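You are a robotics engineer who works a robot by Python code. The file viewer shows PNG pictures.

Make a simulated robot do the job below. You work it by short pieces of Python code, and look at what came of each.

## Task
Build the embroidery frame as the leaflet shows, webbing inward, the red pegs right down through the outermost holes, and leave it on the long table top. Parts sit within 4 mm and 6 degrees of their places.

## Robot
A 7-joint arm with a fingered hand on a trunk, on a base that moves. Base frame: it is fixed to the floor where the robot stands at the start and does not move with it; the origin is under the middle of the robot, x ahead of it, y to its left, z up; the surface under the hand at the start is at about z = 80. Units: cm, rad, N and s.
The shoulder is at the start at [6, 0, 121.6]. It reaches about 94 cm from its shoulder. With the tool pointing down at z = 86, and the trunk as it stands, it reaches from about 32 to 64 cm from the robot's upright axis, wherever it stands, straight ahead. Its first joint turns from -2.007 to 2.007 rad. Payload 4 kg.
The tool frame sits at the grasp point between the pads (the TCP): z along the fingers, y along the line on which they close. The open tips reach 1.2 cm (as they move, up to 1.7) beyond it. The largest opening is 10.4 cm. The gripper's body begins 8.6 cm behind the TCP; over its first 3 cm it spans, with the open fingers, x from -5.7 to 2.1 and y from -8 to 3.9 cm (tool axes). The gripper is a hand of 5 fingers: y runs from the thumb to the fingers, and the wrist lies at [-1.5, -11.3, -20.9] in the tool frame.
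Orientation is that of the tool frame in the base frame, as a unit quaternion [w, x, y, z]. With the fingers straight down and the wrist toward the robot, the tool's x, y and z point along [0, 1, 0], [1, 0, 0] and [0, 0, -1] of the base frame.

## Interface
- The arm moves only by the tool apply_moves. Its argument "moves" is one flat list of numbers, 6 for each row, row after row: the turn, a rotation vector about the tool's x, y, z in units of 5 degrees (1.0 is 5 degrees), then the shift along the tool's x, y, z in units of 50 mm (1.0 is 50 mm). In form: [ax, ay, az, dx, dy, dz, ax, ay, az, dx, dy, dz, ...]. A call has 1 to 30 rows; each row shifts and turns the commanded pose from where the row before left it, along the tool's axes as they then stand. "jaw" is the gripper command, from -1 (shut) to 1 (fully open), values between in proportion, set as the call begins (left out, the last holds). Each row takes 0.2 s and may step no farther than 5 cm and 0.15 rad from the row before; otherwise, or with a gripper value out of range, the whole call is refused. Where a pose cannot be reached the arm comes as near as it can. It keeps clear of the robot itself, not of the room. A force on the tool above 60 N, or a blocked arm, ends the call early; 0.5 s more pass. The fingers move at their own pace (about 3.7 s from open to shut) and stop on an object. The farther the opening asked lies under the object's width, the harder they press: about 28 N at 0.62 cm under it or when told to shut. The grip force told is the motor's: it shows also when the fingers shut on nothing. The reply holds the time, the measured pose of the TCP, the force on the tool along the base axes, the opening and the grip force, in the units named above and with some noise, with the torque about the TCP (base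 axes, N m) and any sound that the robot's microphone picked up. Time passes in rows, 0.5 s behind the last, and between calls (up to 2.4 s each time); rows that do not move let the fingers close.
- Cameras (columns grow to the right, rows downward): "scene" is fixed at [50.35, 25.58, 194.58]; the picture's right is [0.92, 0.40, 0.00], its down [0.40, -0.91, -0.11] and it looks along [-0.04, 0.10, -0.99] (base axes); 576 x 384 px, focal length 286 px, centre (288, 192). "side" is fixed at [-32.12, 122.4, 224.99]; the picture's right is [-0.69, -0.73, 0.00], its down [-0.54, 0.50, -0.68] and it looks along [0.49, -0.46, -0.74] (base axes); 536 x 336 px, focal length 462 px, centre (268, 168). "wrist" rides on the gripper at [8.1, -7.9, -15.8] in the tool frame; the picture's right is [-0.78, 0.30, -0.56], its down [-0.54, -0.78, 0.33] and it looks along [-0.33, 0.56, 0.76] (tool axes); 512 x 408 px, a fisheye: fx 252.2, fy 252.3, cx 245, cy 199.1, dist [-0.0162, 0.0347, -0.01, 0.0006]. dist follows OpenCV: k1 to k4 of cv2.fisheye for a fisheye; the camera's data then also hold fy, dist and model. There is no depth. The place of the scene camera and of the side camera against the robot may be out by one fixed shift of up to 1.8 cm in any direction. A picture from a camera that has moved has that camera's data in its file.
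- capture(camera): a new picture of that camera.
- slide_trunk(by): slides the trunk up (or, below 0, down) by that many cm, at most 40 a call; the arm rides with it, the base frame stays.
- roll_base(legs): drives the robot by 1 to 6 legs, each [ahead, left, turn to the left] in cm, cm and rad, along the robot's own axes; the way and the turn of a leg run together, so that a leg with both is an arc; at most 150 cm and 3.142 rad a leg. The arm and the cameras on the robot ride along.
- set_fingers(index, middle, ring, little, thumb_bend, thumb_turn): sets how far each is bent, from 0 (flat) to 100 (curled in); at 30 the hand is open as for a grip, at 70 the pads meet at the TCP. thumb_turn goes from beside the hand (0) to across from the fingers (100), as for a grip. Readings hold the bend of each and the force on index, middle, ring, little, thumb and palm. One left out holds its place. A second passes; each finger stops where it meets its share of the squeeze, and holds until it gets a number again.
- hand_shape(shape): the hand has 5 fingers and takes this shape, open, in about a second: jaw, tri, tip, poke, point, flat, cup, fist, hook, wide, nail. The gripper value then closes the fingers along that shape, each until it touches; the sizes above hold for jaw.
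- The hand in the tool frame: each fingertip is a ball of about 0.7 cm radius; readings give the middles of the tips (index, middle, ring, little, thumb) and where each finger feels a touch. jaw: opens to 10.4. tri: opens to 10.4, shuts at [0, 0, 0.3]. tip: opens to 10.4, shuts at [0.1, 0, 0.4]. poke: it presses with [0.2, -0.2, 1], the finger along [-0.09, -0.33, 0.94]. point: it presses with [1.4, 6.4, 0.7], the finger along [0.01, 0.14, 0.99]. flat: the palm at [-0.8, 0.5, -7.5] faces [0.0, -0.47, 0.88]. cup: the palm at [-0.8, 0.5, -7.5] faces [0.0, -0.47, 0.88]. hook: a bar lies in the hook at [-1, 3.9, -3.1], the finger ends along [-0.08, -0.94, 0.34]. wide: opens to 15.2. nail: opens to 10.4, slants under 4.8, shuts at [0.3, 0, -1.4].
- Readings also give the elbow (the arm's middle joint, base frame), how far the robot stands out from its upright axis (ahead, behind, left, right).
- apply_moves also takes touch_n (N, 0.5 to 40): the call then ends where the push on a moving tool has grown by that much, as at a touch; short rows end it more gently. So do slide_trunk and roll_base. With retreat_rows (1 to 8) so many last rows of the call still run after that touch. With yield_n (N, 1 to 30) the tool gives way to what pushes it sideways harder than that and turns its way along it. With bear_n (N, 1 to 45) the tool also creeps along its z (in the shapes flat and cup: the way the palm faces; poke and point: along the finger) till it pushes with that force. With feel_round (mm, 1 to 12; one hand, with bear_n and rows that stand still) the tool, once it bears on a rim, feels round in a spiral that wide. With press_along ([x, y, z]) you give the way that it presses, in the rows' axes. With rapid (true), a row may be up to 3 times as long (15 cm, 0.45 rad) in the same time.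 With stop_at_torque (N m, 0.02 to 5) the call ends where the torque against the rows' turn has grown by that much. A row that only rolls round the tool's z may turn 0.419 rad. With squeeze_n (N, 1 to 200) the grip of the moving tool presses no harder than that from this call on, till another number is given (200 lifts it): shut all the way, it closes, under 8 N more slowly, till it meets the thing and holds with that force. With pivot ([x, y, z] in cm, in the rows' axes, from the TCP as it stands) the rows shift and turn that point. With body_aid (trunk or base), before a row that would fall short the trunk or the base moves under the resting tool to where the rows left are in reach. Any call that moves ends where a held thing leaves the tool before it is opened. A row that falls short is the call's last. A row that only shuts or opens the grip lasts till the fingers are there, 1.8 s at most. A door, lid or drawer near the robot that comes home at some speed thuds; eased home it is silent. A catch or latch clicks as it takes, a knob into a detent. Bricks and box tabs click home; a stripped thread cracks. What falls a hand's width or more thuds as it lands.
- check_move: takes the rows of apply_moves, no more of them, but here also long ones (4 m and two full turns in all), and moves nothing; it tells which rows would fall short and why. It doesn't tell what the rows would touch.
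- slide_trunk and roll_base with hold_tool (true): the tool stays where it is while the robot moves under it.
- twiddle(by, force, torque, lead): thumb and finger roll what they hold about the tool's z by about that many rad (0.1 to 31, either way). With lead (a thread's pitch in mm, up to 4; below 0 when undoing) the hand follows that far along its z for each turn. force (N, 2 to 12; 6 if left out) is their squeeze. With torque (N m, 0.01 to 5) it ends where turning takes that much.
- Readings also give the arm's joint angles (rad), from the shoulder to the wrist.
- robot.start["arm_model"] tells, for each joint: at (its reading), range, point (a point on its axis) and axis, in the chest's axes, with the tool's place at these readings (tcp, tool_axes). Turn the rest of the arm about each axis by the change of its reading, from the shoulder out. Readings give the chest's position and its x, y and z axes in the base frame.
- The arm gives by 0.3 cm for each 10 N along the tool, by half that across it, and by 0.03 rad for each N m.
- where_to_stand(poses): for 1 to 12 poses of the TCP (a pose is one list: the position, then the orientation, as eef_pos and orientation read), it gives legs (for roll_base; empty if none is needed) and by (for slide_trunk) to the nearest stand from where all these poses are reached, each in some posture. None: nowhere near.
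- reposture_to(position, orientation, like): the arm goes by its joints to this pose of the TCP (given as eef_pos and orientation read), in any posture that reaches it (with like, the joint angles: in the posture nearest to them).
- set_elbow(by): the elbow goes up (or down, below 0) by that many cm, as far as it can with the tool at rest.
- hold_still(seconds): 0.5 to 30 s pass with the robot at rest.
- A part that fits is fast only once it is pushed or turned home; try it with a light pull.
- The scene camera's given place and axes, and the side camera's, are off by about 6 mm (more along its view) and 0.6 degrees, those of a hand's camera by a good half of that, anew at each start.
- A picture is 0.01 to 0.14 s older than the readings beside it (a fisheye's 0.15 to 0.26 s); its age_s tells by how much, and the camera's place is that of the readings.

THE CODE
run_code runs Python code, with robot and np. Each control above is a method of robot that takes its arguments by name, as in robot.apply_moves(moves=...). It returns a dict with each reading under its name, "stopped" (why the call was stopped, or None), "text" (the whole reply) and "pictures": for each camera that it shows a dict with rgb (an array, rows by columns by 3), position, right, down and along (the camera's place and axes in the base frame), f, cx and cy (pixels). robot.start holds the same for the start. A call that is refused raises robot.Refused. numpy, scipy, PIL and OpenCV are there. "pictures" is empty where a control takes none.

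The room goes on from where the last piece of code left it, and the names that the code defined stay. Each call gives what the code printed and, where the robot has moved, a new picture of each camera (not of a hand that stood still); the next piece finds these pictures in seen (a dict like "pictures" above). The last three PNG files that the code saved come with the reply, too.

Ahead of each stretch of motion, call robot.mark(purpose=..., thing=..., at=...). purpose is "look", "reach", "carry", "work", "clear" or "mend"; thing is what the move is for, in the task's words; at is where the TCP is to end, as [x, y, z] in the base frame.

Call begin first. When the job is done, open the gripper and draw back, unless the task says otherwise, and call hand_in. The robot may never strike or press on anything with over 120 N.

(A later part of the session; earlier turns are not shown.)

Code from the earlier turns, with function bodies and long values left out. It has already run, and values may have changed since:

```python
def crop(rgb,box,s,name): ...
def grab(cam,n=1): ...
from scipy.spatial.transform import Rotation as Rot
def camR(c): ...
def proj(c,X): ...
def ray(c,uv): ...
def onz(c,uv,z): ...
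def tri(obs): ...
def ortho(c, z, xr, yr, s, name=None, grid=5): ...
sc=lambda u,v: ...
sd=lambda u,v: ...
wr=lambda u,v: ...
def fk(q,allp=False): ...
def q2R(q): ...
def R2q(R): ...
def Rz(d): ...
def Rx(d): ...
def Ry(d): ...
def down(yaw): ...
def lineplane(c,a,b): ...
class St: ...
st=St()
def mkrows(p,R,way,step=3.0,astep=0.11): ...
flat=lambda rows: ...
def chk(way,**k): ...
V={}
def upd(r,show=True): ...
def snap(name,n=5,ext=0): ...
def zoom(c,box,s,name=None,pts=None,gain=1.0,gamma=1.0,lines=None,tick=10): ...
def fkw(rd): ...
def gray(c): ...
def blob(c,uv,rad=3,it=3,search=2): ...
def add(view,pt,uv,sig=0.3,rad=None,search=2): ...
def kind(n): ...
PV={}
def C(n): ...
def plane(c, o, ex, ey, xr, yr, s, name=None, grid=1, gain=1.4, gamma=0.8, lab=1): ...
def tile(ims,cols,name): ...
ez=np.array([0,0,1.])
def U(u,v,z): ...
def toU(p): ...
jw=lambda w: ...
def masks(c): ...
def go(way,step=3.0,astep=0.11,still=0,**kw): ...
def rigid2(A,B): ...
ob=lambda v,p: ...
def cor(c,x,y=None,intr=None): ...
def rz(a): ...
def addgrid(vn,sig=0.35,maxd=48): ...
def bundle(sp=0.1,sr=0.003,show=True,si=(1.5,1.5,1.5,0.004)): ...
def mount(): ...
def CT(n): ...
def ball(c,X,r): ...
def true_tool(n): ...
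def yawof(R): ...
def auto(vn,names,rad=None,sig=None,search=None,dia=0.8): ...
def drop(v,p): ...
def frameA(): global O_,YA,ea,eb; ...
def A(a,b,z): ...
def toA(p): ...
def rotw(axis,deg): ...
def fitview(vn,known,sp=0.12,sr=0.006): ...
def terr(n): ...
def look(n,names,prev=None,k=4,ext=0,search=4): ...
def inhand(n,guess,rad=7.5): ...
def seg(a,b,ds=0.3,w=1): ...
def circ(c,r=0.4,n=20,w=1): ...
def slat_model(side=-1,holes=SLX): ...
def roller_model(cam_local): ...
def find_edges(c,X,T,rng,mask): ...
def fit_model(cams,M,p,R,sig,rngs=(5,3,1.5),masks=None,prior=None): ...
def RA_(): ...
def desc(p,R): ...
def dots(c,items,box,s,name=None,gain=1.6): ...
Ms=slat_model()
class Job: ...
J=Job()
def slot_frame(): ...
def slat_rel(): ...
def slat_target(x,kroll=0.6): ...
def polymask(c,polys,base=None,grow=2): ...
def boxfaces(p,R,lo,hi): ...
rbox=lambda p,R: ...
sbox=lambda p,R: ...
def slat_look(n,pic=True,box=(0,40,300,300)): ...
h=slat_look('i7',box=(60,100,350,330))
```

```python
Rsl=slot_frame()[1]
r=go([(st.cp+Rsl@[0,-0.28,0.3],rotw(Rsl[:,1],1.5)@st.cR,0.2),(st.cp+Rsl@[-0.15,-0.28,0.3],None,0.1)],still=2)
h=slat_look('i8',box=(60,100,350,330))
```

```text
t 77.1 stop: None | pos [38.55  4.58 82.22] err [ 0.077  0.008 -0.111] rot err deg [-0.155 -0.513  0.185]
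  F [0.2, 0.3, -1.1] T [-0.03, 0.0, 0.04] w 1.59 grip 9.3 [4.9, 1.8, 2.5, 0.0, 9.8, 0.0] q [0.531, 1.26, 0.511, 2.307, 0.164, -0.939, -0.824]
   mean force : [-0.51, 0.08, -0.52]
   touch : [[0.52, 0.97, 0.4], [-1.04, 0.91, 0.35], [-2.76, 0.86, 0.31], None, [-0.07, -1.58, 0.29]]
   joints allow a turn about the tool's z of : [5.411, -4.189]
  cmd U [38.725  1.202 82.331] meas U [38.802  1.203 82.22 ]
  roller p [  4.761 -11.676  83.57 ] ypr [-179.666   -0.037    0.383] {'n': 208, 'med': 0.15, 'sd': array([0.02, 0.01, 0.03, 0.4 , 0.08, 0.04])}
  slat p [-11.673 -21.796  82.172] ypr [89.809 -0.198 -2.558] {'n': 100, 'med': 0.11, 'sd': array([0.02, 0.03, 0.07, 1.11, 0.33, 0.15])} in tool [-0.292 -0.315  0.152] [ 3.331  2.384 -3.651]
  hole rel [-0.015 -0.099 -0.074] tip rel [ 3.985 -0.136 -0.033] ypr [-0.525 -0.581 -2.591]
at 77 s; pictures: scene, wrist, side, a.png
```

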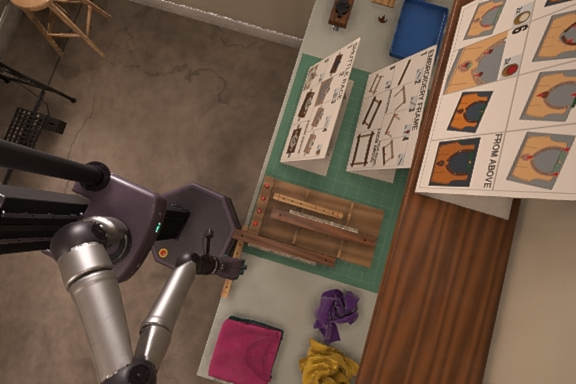

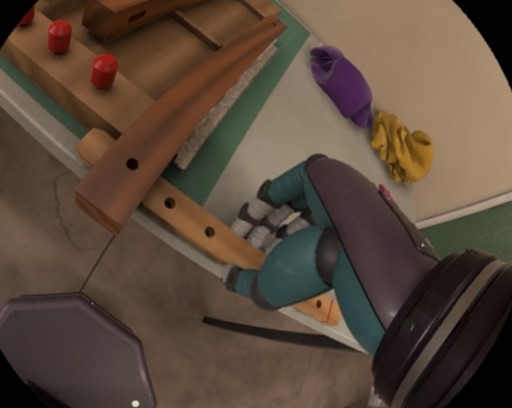

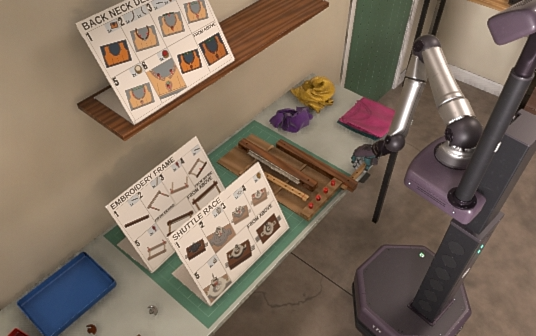

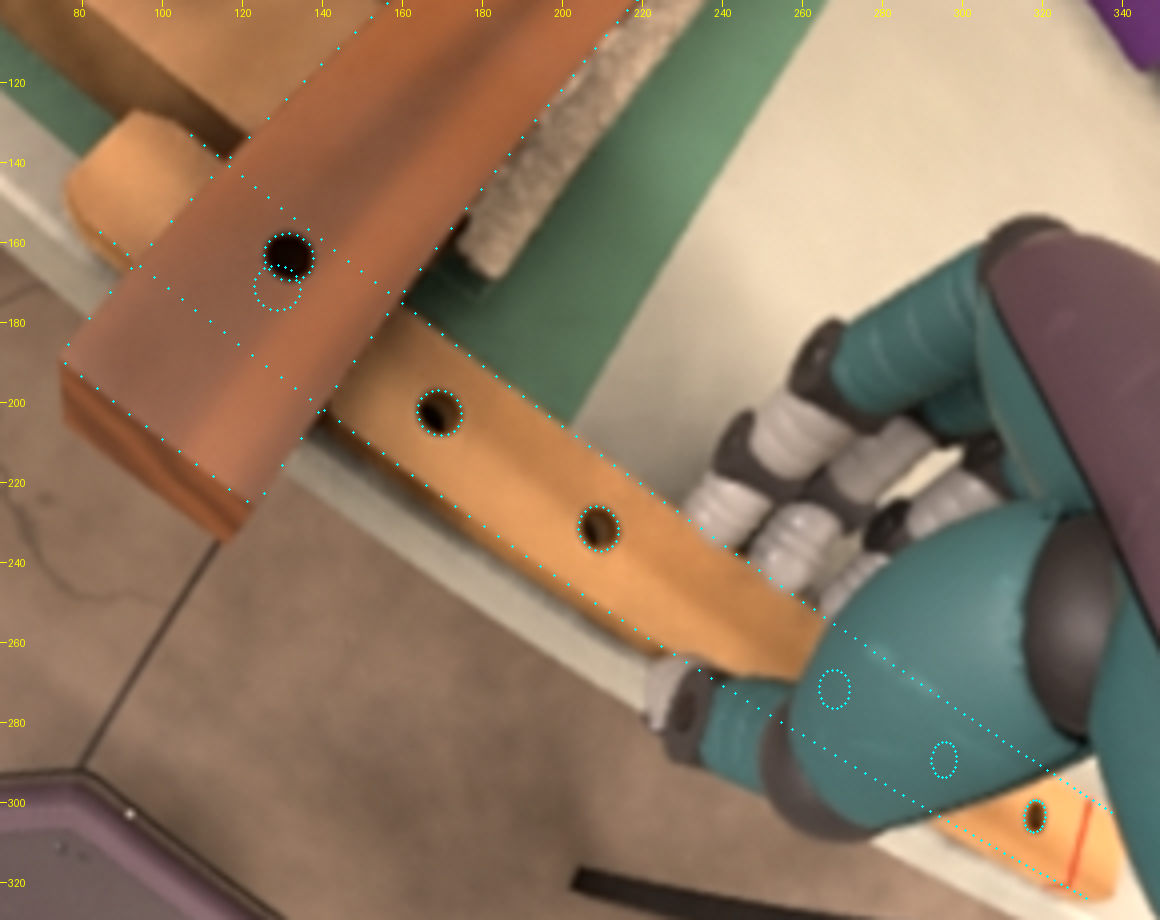

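```python
robot.mark(purpose='clear',thing='first slat of the embroidery frame',at=list(st.cp+5*ez))
r=go([],still=3,jaw=jw(3.7))
h=slat_look('i9',box=(60,100,350,330))
if abs(h[0])<0.09:
    robot.mark(purpose='reach',thing='second slat of the embroidery frame',at=list(A(9.75,10.3,82.55)))
    Rsb=rotw(eb,4.1)@down(YA+90); print(RA_().T@Rsb)
    r=go([(st.cp+2.5*ez,None,1.3),(A(-9,-18,89),down(20)),(A(5,3,90),down(80)),(A(9.75,10.3,85.7),Rsb,2.0)],jaw=1)
    snap('sb0',5,6)
```

```text
t 78.7 stop: None | pos [38.56  4.58 82.23] err [ 0.087  0.008 -0.101] rot err deg [ 0.005 -0.501  0.021]
  F [-0.1, -0.4, 0.1] T [0.01, 0.02, -0.05] w 3.57 grip 0.1 [0.1, 0.0, 0.0, 0.0, 0.1, 0.0] q [0.532, 1.26, 0.511, 2.307, 0.164, -0.939, -0.824]
   mean force : [-0.07, 0.12, -0.14]
   joints allow a turn about the tool's z of : [5.411, -4.189]
  cmd U [38.725  1.202 82.331] meas U [38.812  1.202 82.23 ]
  roller p [  4.75  -11.672  83.579] ypr [-179.665   -0.085    0.477] {'n': 212, 'med': 0.15, 'sd': array([0.02, 0.01, 0.03, 0.4 , 0.08, 0.03])}
  slat p [-11.678 -21.8    82.058] ypr [90.063 -1.071 -2.415] {'n': 97, 'med': 0.11, 'sd': array([0.03, 0.03, 0.08, 1.13, 0.35, 0.15])} in tool [-0.285 -0.333  0.281] [ 2.961  3.208 -3.52 ]
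  hole rel [-0.023 -0.062 -0.058] tip rel [ 3.976 -0.081  0.05 ] ypr [-0.27  -1.549 -2.497]
[[-0.997  0.    -0.071]
 [ 0.     1.     0.   ]
 [ 0.071 -0.    -0.997]]
t 83.1 stop: None | pos [55.82 38.8  85.63] err [ 0.12   0.092 -0.07 ] rot err deg [-0.527 -0.345 -0.065]
  F [-0.5, -0.2, -0.3] T [0.04, 0.02, -0.02] w 10.33 grip 0.0 [0.0, 0.1, 0.0, 0.0, 0.1, 0.0] q [-0.183, 1.447, 0.675, 0.937, -0.044, 0.75, -1.374]
   joints allow a turn about the tool's z of : [2.967, -0.524]
  cmd U [58.862 33.707 85.7  ] meas U [58.989 33.787 85.63 ]
at 83 s; pictures: scene, wrist, side, a.png
```

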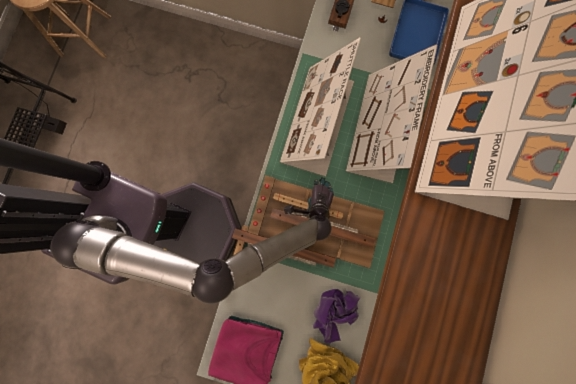

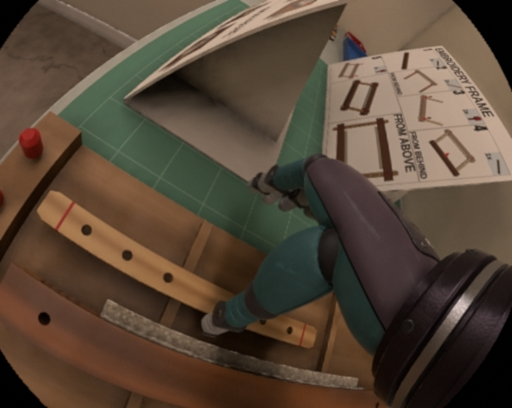

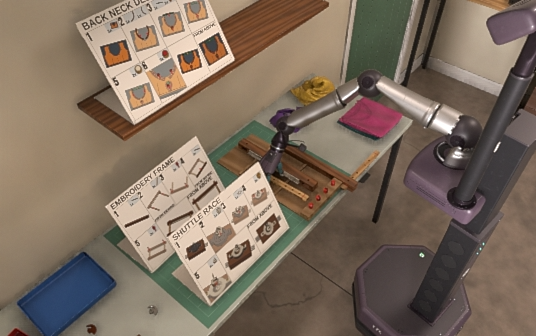

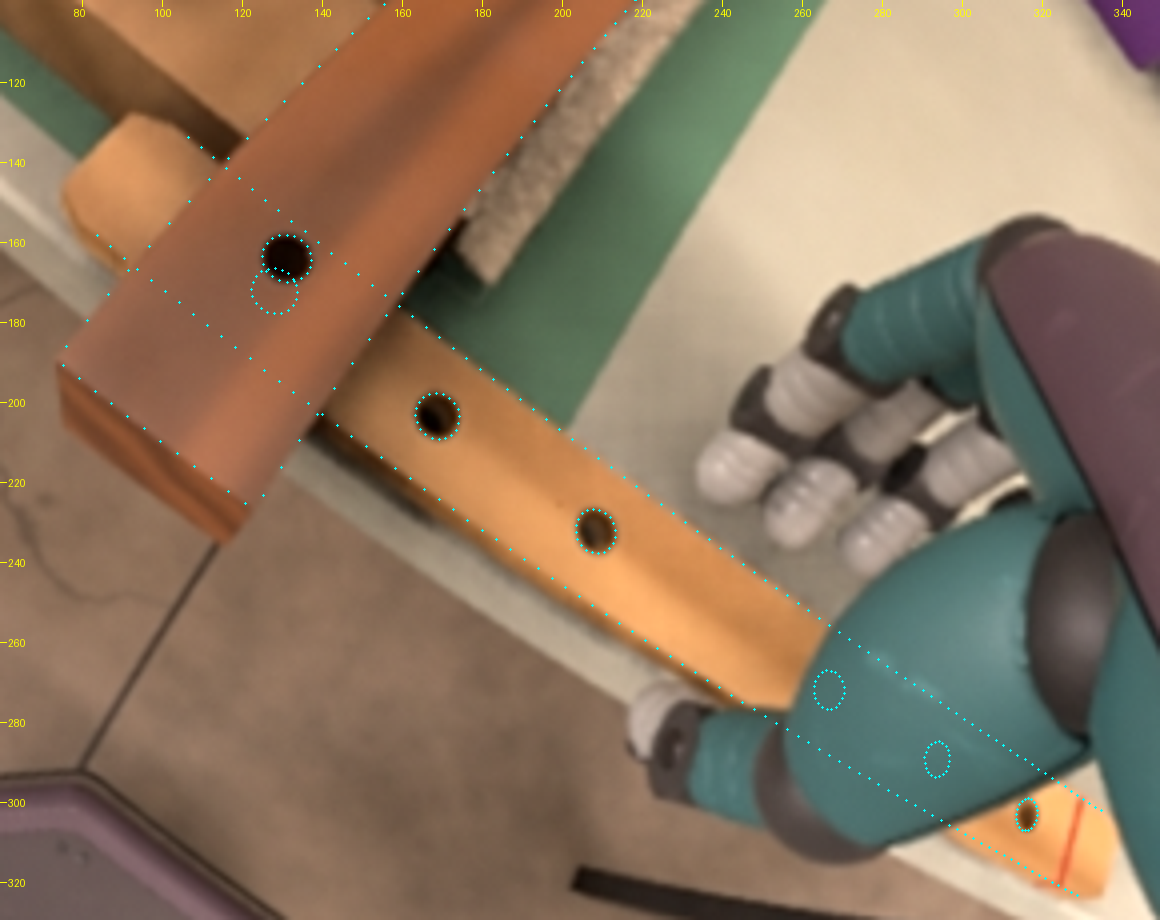

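```python
print(RA_().T@Rsb[:,0])
names=['SB1b','SB2b','SB3b','SB6b','RAnb']
auto('sb0',names,search=5); fitview('sb0',names); e,ER=terr('sb0')
def tipsA(n): tp,tR=true_tool(n); return np.array([toA(tp+tR@t) for t in V[n]['tips']])
print(tipsA('sb0'))
print('flap edge',[toA(onz(C('sb0'),uv,83.7)) for uv in [(108,300),(357,378)]])
plane(C('sb0'),A(0,0,83.7),ea,eb,(0,20),(0,10),50,'a.png',1,gain=1.8)
zoom(V['sb0_d'],(250,125,310,190),14,'b.png',gain=1.6,lines=[ball(C('sb0_d'),true_tool('sb0')[0]+true_tool('sb0')[1]@t,0.7) for t in V['sb0']['tips']])
```

```text
[-0.997  0.     0.071]
sb0 SB1b [-0.9  0.5]; sb0 SB2b [-0.2  0.6]; sb0 SB3b [0.3 0.6]; sb0 SB6b [1.6 0.7]; sb0 RAnb [-1.8  2.1]; 
sb0 fit [-0.022  0.102 -0.276] [ 0.001  0.001 -0.138] res {'SB1b': 0.2, 'SB2b': 0.2, 'SB3b': 0.2, 'SB6b': 0.0, 'RAnb': 0.3}
sb0 true [ 9.928 10.5   85.6  ] true-cmd [ 0.178  0.2   -0.1  ] rot [-0.389 -0.152 -0.267]
[[ 9.338 16.301 85.343]
 [11.004 16.381 85.077]
 [12.66  16.536 85.372]
 [14.21  16.05  87.103]
 [ 9.913  4.498 85.399]]
flap edge [array([ 3.09 ,  3.013, 83.7  ]), array([29.844,  2.999, 83.7  ])]
at 83 s; pictures: a.png, b.png
```

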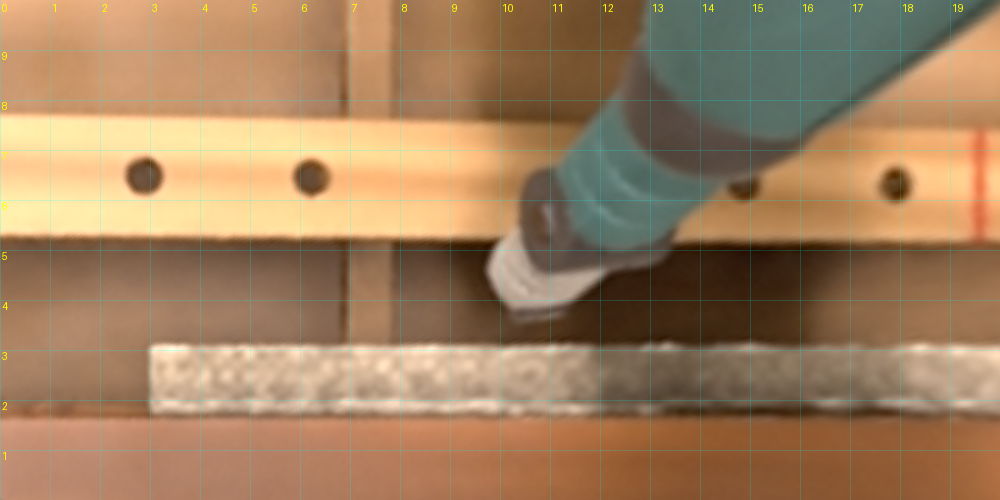

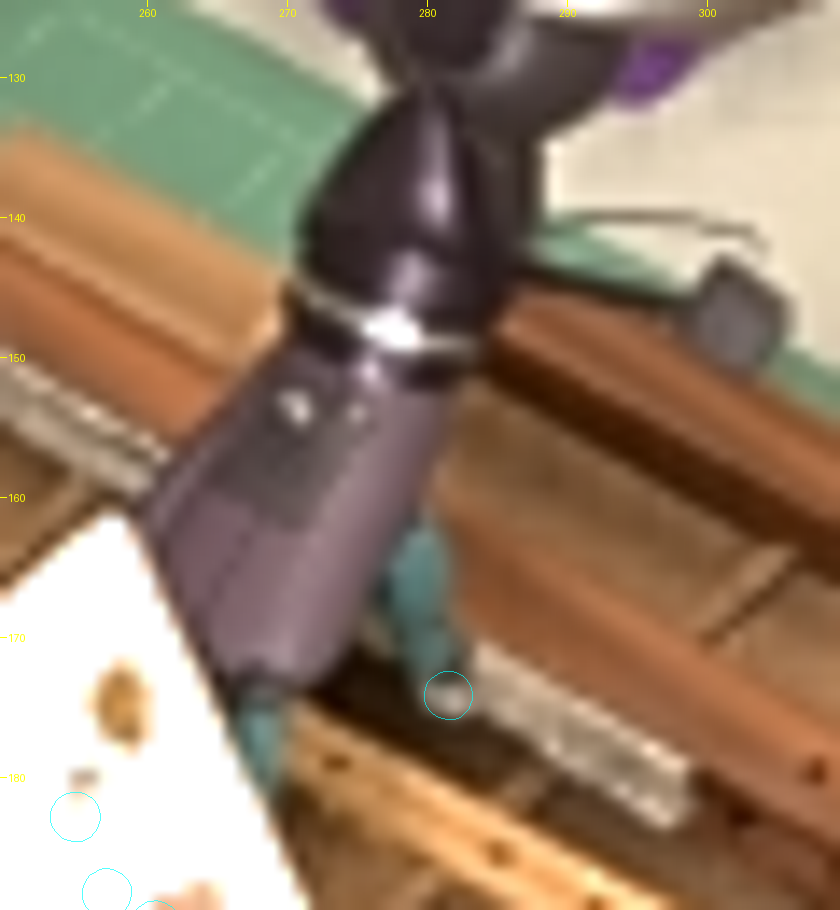

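```python
p_=st.cp-0.1*eb-0.1*ea
r=go([(p_-1.5*ez,None,0.75),(p_-3.1*ez,None,0.5)])
r=go([(st.cp-0.7*eb,None,0.1),(st.cp-2.3*eb,None,0.27)],jaw=jw(3.3),still=1)
snap('sb1',4); PV['sb1']=PV['sb0'].copy(); c=C('sb1'); tp,tR=true_tool('sb1')
zoom(c,(0,100,400,408),3,'a.png',gain=1.5,tick=20); print(tipsA('sb1'))
```

```text
t 85.7 stop: None | pos [55.58 38.52 82.47] err [-0.033 -0.077 -0.13 ] rot err deg [-0.531 -0.346 -0.179]
  F [0.2, -0.2, 0.0] T [0.0, -0.04, 0.02] w 10.33 grip 0.0 [0.0, 0.0, 0.1, 0.0, 0.0, 0.0] q [-0.187, 1.515, 0.675, 0.899, -0.049, 0.731, -1.408]
   joints allow a turn about the tool's z of : [2.967, -0.524]
  cmd U [58.766 33.603 82.6  ] meas U [58.726 33.529 82.47 ]
t 89.9 stop: None | pos [55.85 36.29 82.67] err [-0.051 -0.025  0.07 ] rot err deg [-0.416 -0.338 -0.184]
  F [0.4, 0.2, 0.1] T [0.02, -0.02, 0.01] w 3.38 grip 0.0 [0.0, 0.1, 0.1, 0.1, 0.1, 0.0] q [-0.136, 1.499, 0.677, 0.946, -0.051, 0.728, -1.436]
   joints allow a turn about the tool's z of : [2.967, -0.698]
  cmd U [58.854 31.305 82.6  ] meas U [58.8   31.284 82.67 ]
[[ 9.181 10.134 82.084]
 [10.973 10.082 81.912]
 [12.568 10.056 82.235]
 [14.129 10.307 83.349]
 [ 9.833  5.32  82.077]]
at 90 s; pictures: scene, wrist, side, a.png
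```

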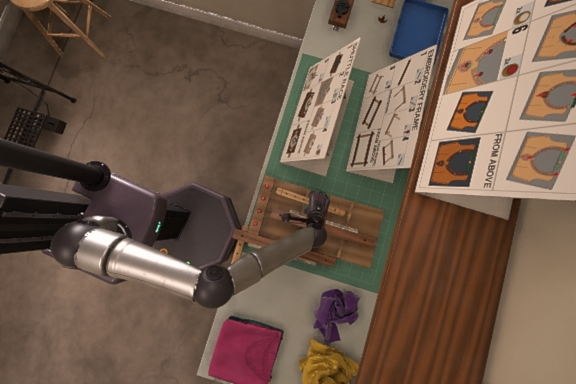

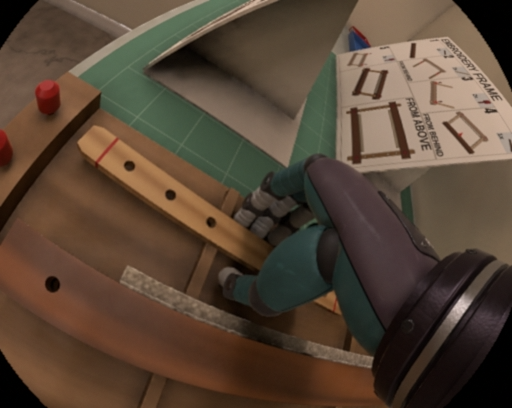

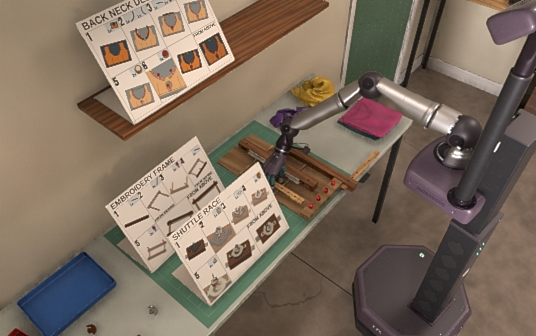

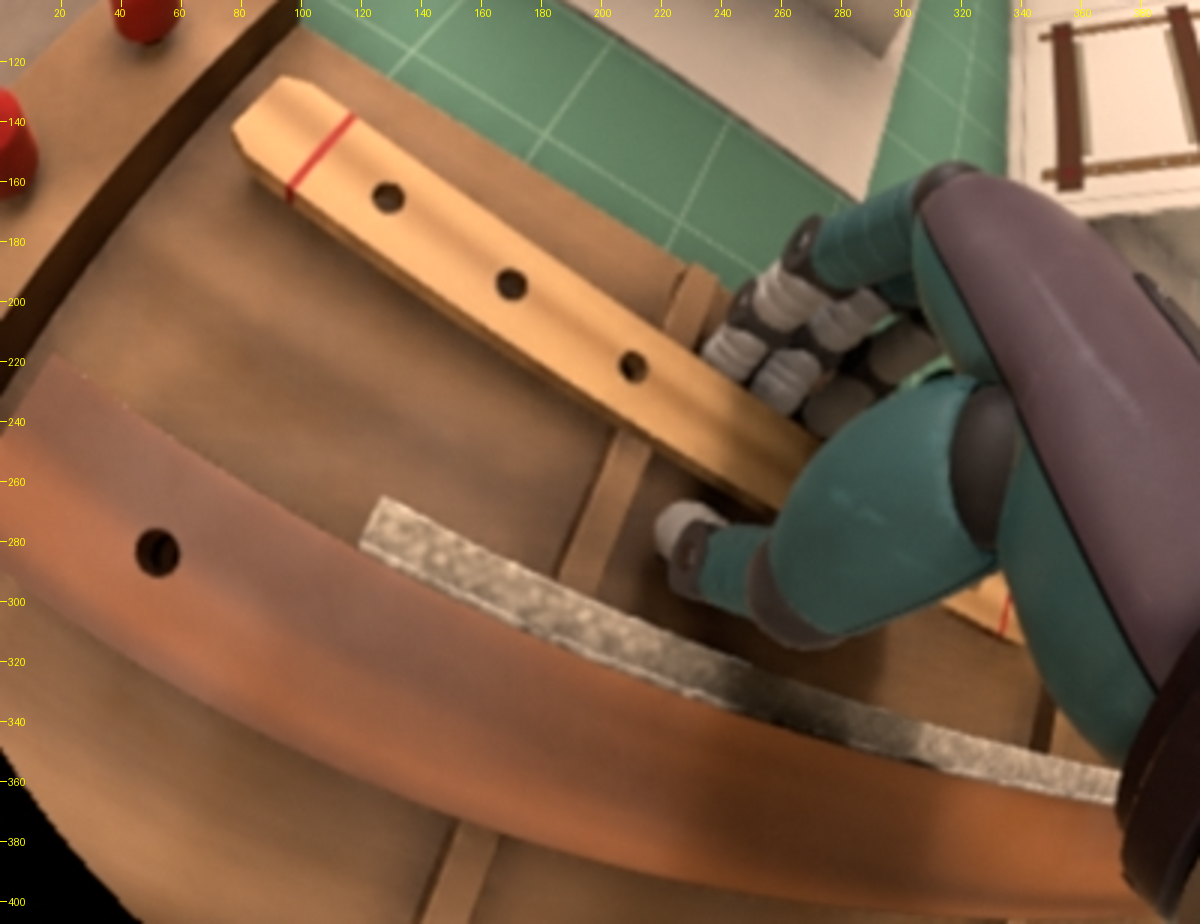

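```python
def slat_in_tool(n,p0,R0,sig=(.7,.7,.3,.03,.05,.08),rngs=(7,4,2,1.5)):
    p,R,inf=fit_model([CT(n)],Ms,np.array(p0,float),R0,sig,rngs=rngs)
    print('in tool',p,Rot.from_matrix(R@Rx(180)).as_euler('ZYX',degrees=True),inf); return p,R
p_,R_=slat_in_tool('sb1',[0,0.6,0],Rz(1)@Rx(180))
dots(CT('sb1'),[(Ms,p_,R_)],(60,100,350,330),4,'a.png')
print(toA(onz(C('sb1'),blob(V['sb1'],(52,284),9),85.3)))
```

```text
in tool [-0.055  0.394 -0.135] [ 1.976 -0.3   -1.893] {'n': 148, 'med': 0.12, 'sd': array([0.01, 0.04, 0.1 , 0.8 , 0.89, 0.39])}
[ 0.148 -0.4   85.3  ]
at 90 s; pictures: a.png
```

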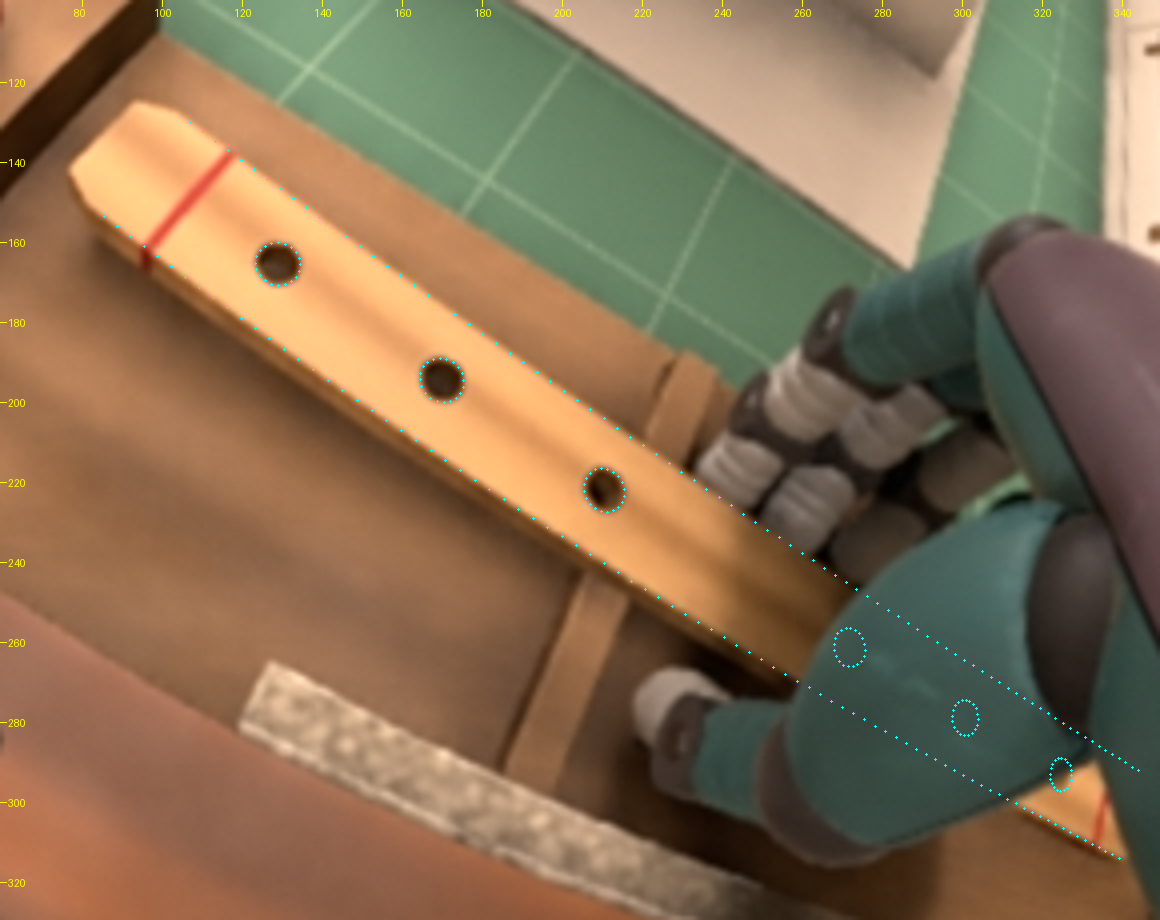

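```python
r=go([(st.cp+0.4*eb,None,0.4)],still=5,jaw=-1,squeeze_n=12)
snap('sb2',4); p_,R_=slat_in_tool('sb2',[-0.1,-0.2,-0.15],Rz(3)@Rx(180))
yi=Rot.from_matrix(R_@Rx(180)).as_euler('ZYX',degrees=True)[0]
if r['finger_force']>9 and 1.4<r['width']<2.3 and abs(yi)<8:
    robot.mark(purpose='carry',thing='second slat of the embroidery frame',at=list(A(21.25,-27.2,82.15)))
    way=[(st.cp+1.2*ez+0.3*eb,None,0.6),(A(10.5,7.5,88.5),down(YA+86),2.2),(A(16,-14,90),down(50),3.5),(A(19.0,-28,86.5),down(YA+yi),3.0),(A(19.8,-28.6,83.0),None,1.4),(A(21.15,-28.5,82.45),None,0.7)]
    r=go(way)
    J.end=-1; J.inp=p_; J.inR=R_
    slat_look('j1',box=(0,40,300,340))
```

```text
t 91.2 stop: None | pos [55.99 36.65 82.62] err [ 0.139 -0.062  0.02 ] rot err deg [-0.416 -0.338 -0.184]
  F [-0.1, 0.1, -0.7] T [-0.03, 0.02, 0.02] w 1.95 grip 12.1 [6.1, 2.2, 1.9, 0.0, 10.0, 0.0] q [-0.145, 1.503, 0.677, 0.937, -0.051, 0.73, -1.431]
   mean force : [-0.23, 0.4, 0.1]
   touch : [[0.58, 1.2, 0.38], [-1.08, 1.02, 0.4], [-2.71, 0.77, 0.07], None, [-0.08, -1.32, 0.22]]
   joints allow a turn about the tool's z of : [2.967, -0.698]
  cmd U [58.838 31.704 82.6  ] meas U [58.971 31.631 82.62 ]
in tool [-0.026 -0.067  0.07 ] [ 4.916  2.105 -0.88 ] {'n': 158, 'med': 0.14, 'sd': array([0.01, 0.02, 0.04, 0.8 , 0.33, 0.15])}
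t 96.8 stop: None | pos [71.98  1.58 82.68] err [ 0.11  -0.062  0.23 ] rot err deg [-0.11  -0.501  0.229]
  F [0.6, 0.6, -1.3] T [0.0, -0.02, 0.0] w 1.7 grip 11.3 [7.1, 3.2, 1.3, 0.1, 11.8, 0.0] q [0.185, 1.306, 0.241, 1.201, 0.328, 0.03, -0.735]
   touch : [[0.66, 1.02, 0.43], [-1.14, 1.11, 0.43], [-2.67, 0.86, 0.07], None, [0.09, -1.3, 0.32]]
   joints allow a turn about the tool's z of : [1.92, -1.222]
  cmd U [71.74  -4.628 82.45 ] meas U [71.844 -4.699 82.68 ]
  roller p [  4.998 -11.824  83.478] ypr [-179.38     0.113    0.487] {'n': 87, 'med': 0.13, 'sd': array([0.04, 0.11, 0.16, 0.31, 0.37, 0.29])}
  slat p [ 21.275 -28.827  82.577] ypr [90.449 -1.421 -0.581] {'n': 158, 'med': 0.18, 'sd': array([0.01, 0.02, 0.04, 0.81, 0.25, 0.13])} in tool [-0.04  -0.091  0.164] [ 4.668  1.62  -0.142]
  hole rel [-7.176  0.379  0.554] tip rel [-3.178  0.367  0.687] ypr [-0.173 -1.908 -0.467]
at 97 s; pictures: scene, wrist, side, a.png
```

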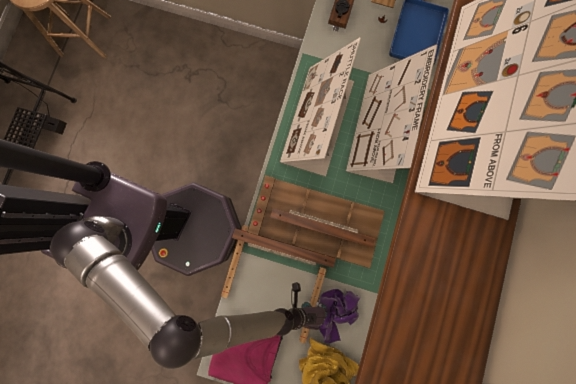

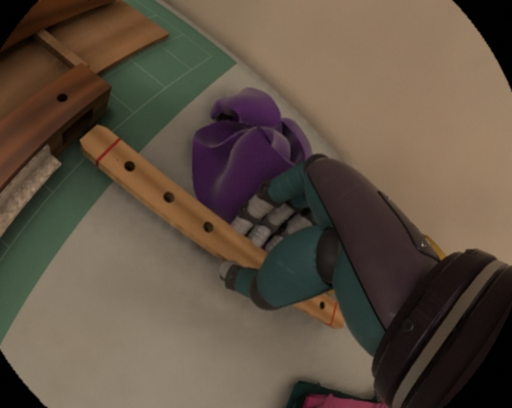

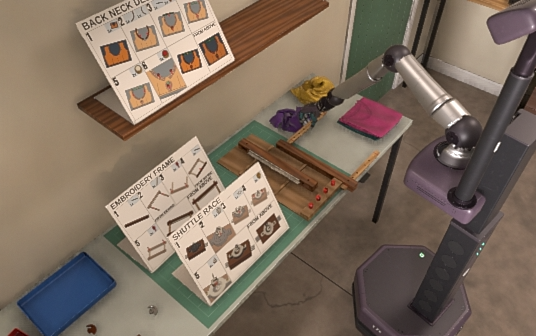

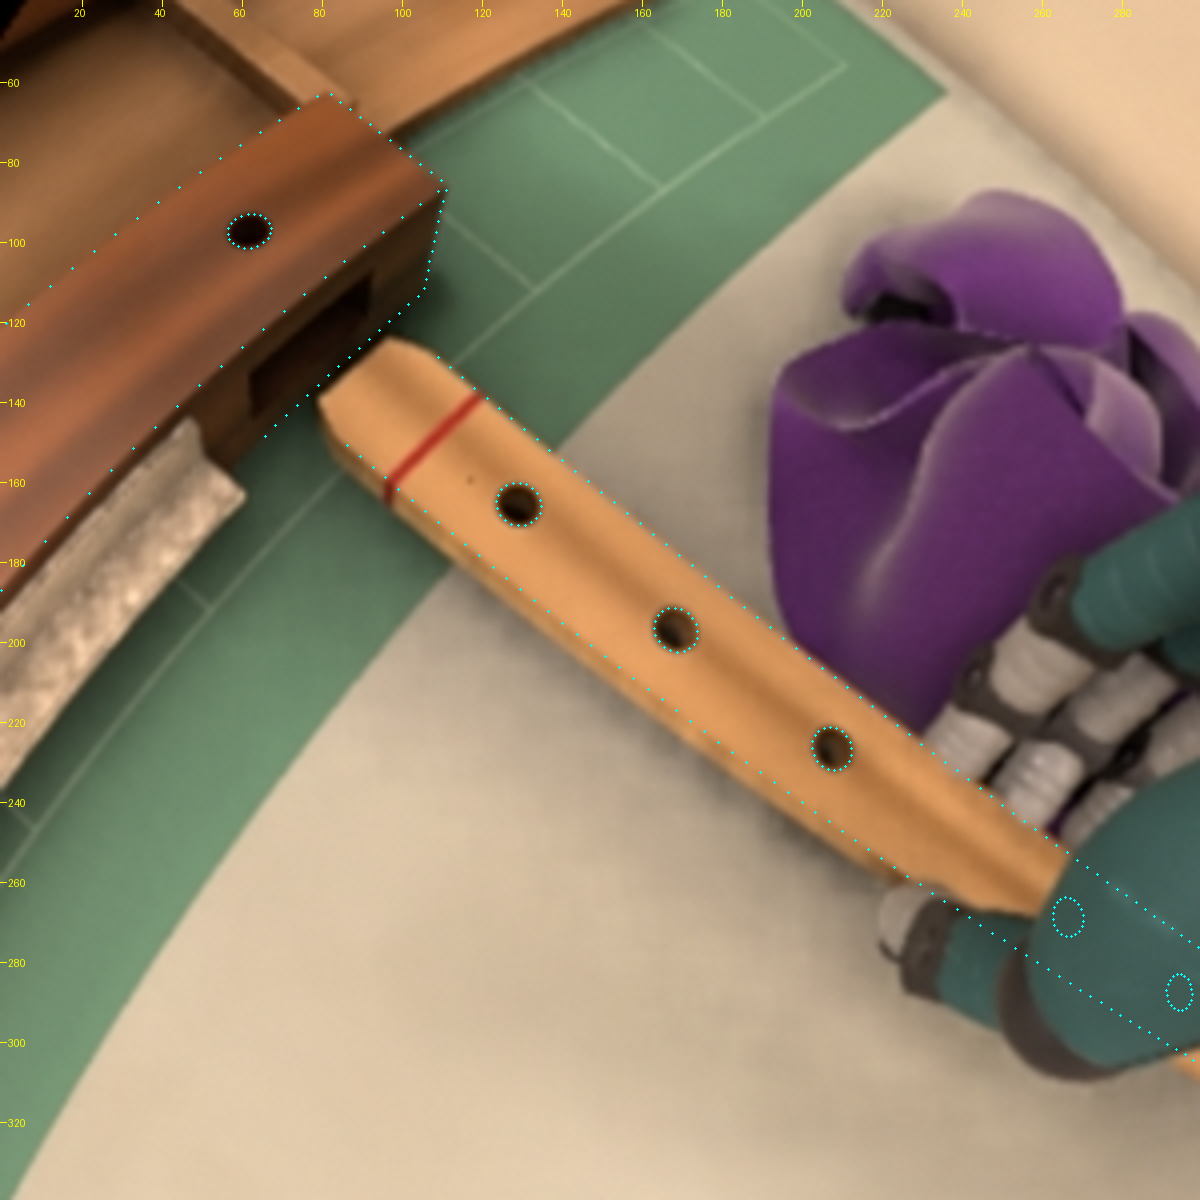

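```python
p_,R_=slat_target(-6.3,0.3); p2_,_=slat_target(-5.7,0.3)
r=go([(p_,R_,0.4,0.015),(p2_,None,0.3)],still=1)
slat_look('j2')
```

```text
t 98.1 stop: None | pos [72.26  3.09 82.41] err [ 0.185 -0.068  0.195] rot err deg [ 0.011 -0.413 -0.096]
  F [0.0, 0.9, -0.2] T [0.02, -0.02, -0.04] w 1.7 grip 11.9 [7.2, 3.1, 1.2, 0.0, 11.6, 0.0] q [0.098, 1.304, 0.162, 1.189, 0.36, 0.021, -0.688]
   touch : [[0.69, 1.1, 0.45], [-1.16, 0.94, 0.36], [-2.72, 0.78, 0.11], None, [0.14, -1.33, 0.28]]
   joints allow a turn about the tool's z of : [1.745, -1.222]
  cmd U [72.076 -3.136 82.215] meas U [72.254 -3.22  82.41 ]
  roller p [  4.681 -11.494  83.487] ypr [-179.52     0.195    0.611] {'n': 91, 'med': 0.15, 'sd': array([0.03, 0.09, 0.13, 0.33, 0.31, 0.24])}
  slat p [ 21.699 -27.234  82.211] ypr [90.425  0.185 -0.392] {'n': 155, 'med': 0.15, 'sd': array([0.01, 0.02, 0.04, 0.75, 0.26, 0.13])} in tool [-0.042 -0.097  0.157] [ 4.651  1.799 -0.192]
  hole rel [-5.867 -0.39  -0.128] tip rel [-1.867 -0.394 -0.098] ypr [-0.055 -0.426 -0.197]
at 98 s; pictures: scene, wrist, side, a.png
```

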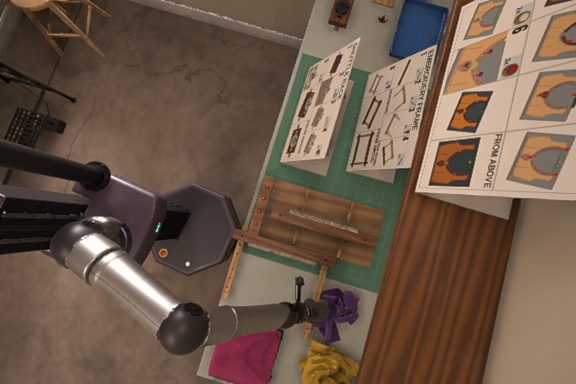

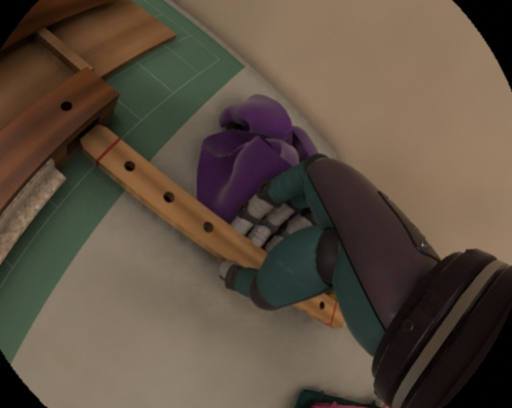

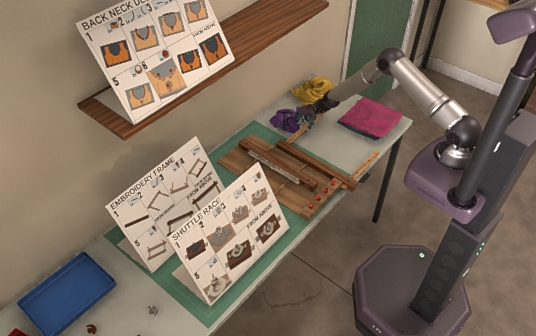

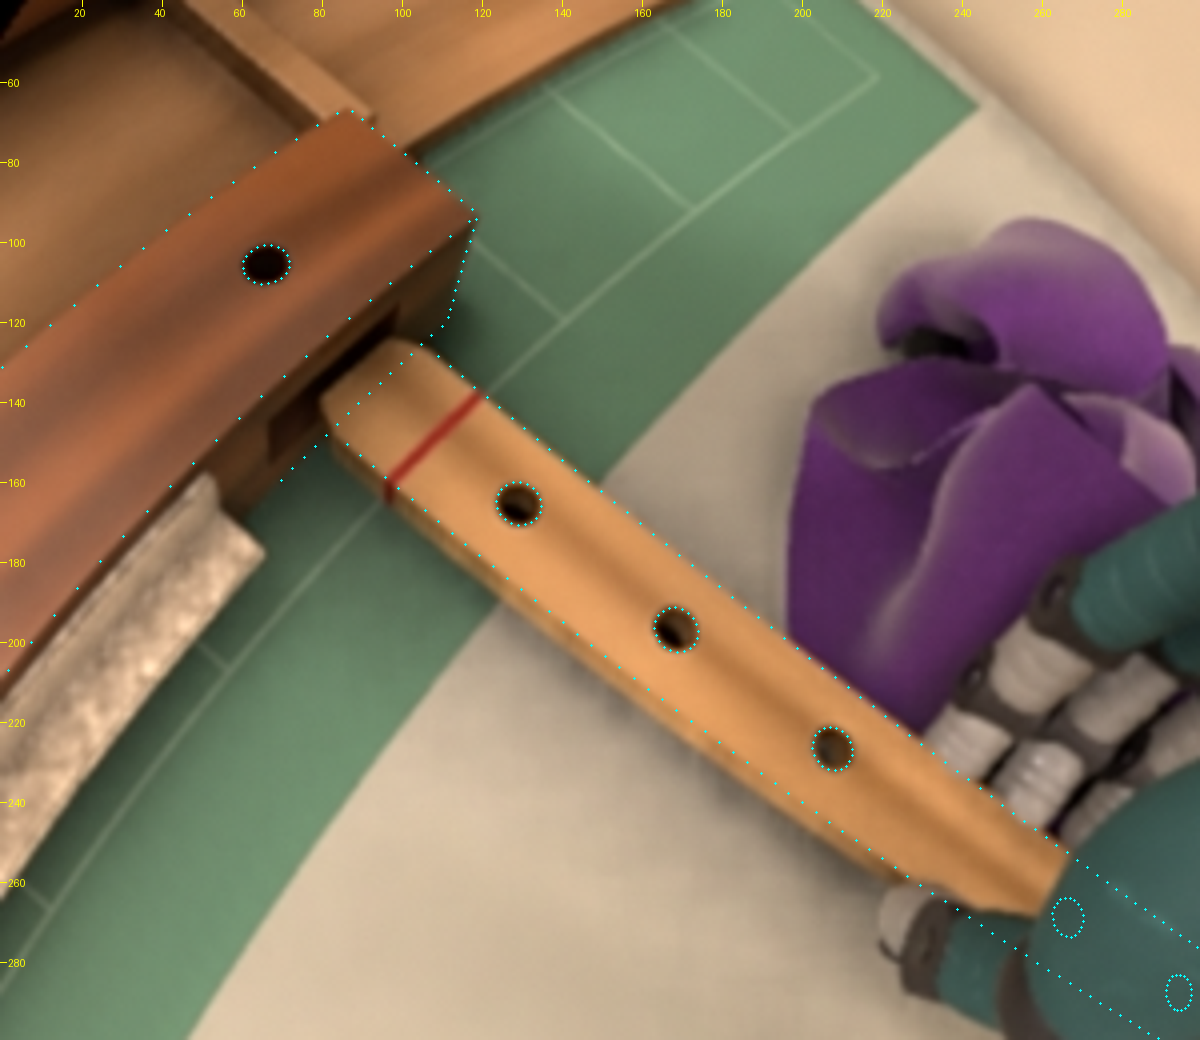

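```python
p_,_=slat_target(-5.6,0); Rsl=slot_frame()[1]
r=go([(st.cp+Rsl@[0.2,0.39,0.1],None,0.25),(st.cp+Rsl@[0.9,0.39,0.1],None,0.35)],still=3)
slat_look('j3')
```

```text
t 99.5 stop: None | pos [71.75  4.08 82.52] err [0.182 0.082 0.216] rot err deg [-0.08  -0.34  -0.008]
  F [0.2, 0.3, -0.9] T [0.02, -0.02, 0.0] w 1.69 grip 12.1 [7.3, 3.0, 1.3, 0.1, 11.7, 0.0] q [0.082, 1.292, 0.159, 1.215, 0.365, 0.003, -0.679]
   mean force : [-0.37, -0.87, -0.4]
   touch : [[0.7, 1.09, 0.47], [-1.11, 1.03, 0.41], [-2.63, 0.84, 0.16], None, [-0.04, -1.34, 0.3]]
   joints allow a turn about the tool's z of : [1.92, -1.222]
  cmd U [71.644 -2.254 82.304] meas U [71.833 -2.189 82.52 ]
  roller p [  4.788 -11.695  83.493] ypr [-179.685    0.207    0.491] {'n': 98, 'med': 0.13, 'sd': array([0.03, 0.07, 0.11, 0.32, 0.28, 0.18])}
  slat p [ 21.245 -26.293  82.54 ] ypr [89.552  1.241 -0.669] {'n': 151, 'med': 0.13, 'sd': array([0.01, 0.02, 0.03, 0.74, 0.2 , 0.11])} in tool [-0.03  -0.193 -0.048] [ 5.462  0.75  -0.416]
  hole rel [-4.681 -0.005  0.031] tip rel [-0.682 -0.059 -0.021] ypr [-0.759  0.753 -0.455]
at 100 s; pictures: scene, wrist, side, a.png
```

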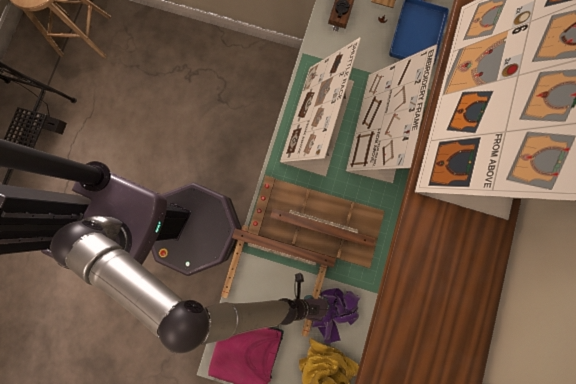

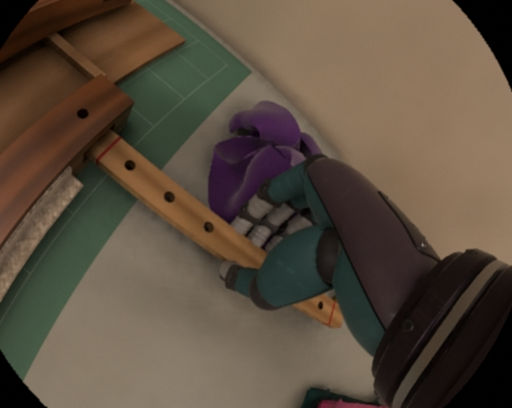

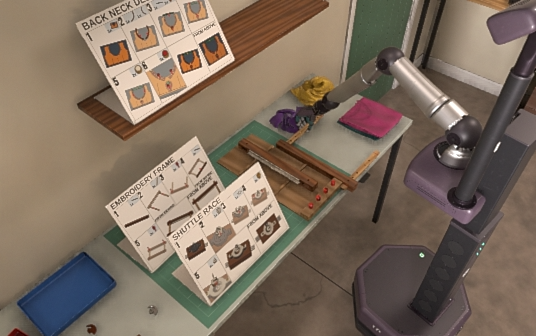

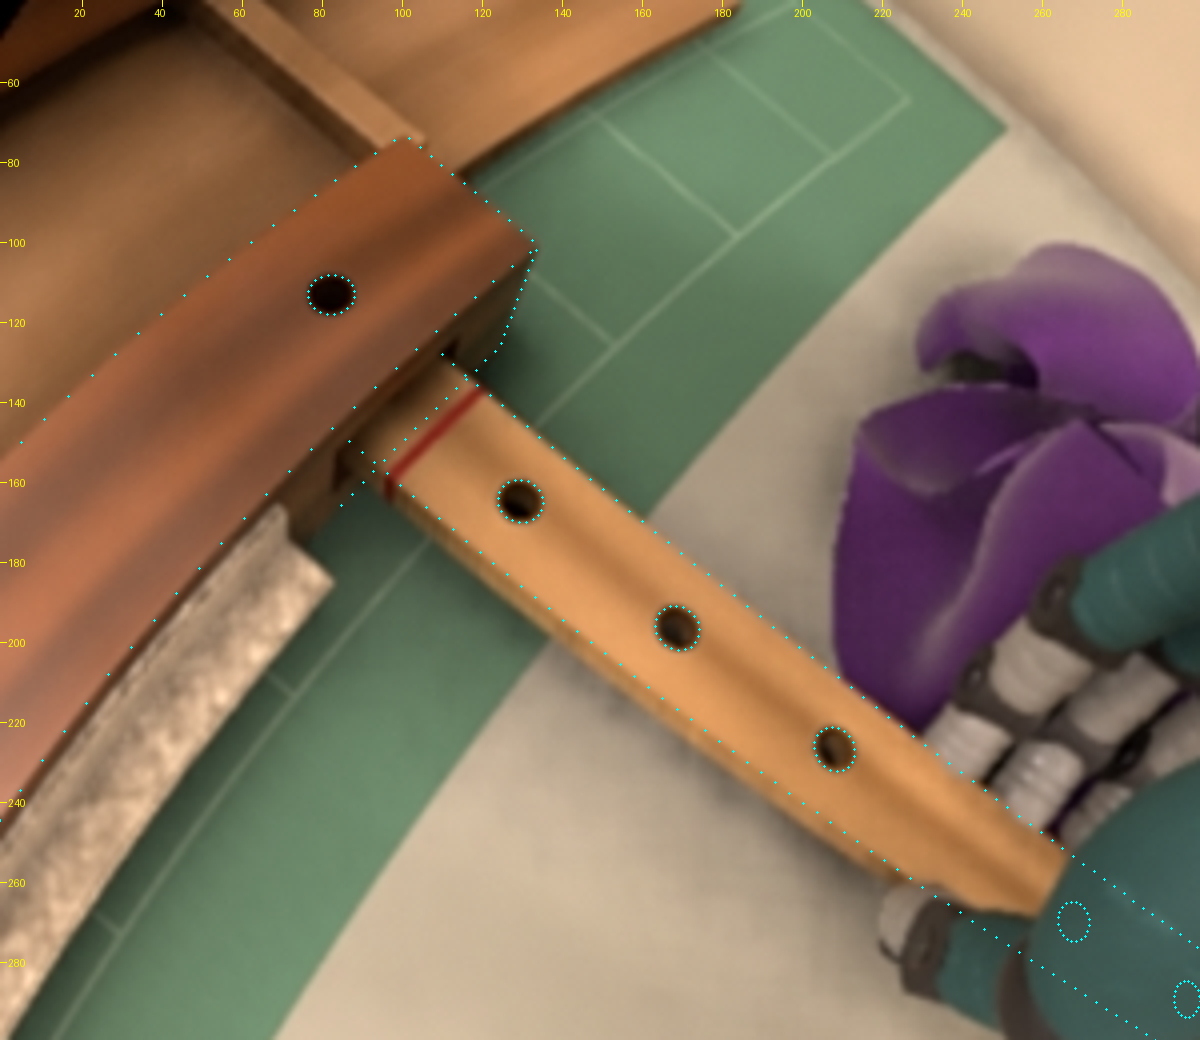

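```python
Rsl=slot_frame()[1]; Rsl=RA_()@Rz(90.3)
robot.mark(purpose='work',thing='second slat, slid into the slot of the first roller',at=list(st.cp+Rsl@[4.68,-0.13,-0.1]))
r=go([(st.cp+Rsl@[0.9,-0.13,-0.08],None,0.3),(st.cp+Rsl@[4.35,-0.13,-0.1],None,0.35)],still=3,touch_n=5)
h=slat_look('j4')
```

```text
t 103.1 stop: None | pos [71.31  8.33 82.28] err [0.18  0.002 0.076] rot err deg [-0.08  -0.34  -0.008]
  F [0.1, 0.1, -0.2] T [-0.02, -0.01, -0.01] w 1.69 grip 12.1 [7.2, 3.1, 1.5, 0.0, 11.9, 0.0] q [-0.035, 1.285, 0.093, 1.225, 0.417, -0.014, -0.614]
   mean force : [0.12, -0.25, -0.09]
   touch : [[0.76, 1.09, 0.45], [-1.09, 0.98, 0.47], [-2.67, 0.74, 0.24], None, [-0.03, -1.36, 0.28]]
   joints allow a turn about the tool's z of : [1.745, -1.396]
  cmd U [71.585  2.097 82.204] meas U [71.765  2.083 82.28 ]
  roller p [  4.756 -11.683  83.648] ypr [-179.565    0.022    0.276] {'n': 89, 'med': 0.12, 'sd': array([0.03, 0.03, 0.1 , 0.53, 0.27, 0.1 ])}
  slat p [ 21.335 -22.01   82.474] ypr [90.138  0.49  -0.907] {'n': 108, 'med': 0.11, 'sd': array([0.02, 0.03, 0.06, 0.95, 0.31, 0.16])} in tool [-0.046 -0.189 -0.025] [ 5.064  1.407 -0.68 ]
  hole rel [-0.446 -0.051  0.032] tip rel [ 3.553 -0.072  0.017] ypr [-0.296  0.214 -0.884]
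at 103 s; pictures: scene, wrist, side, a.png
```

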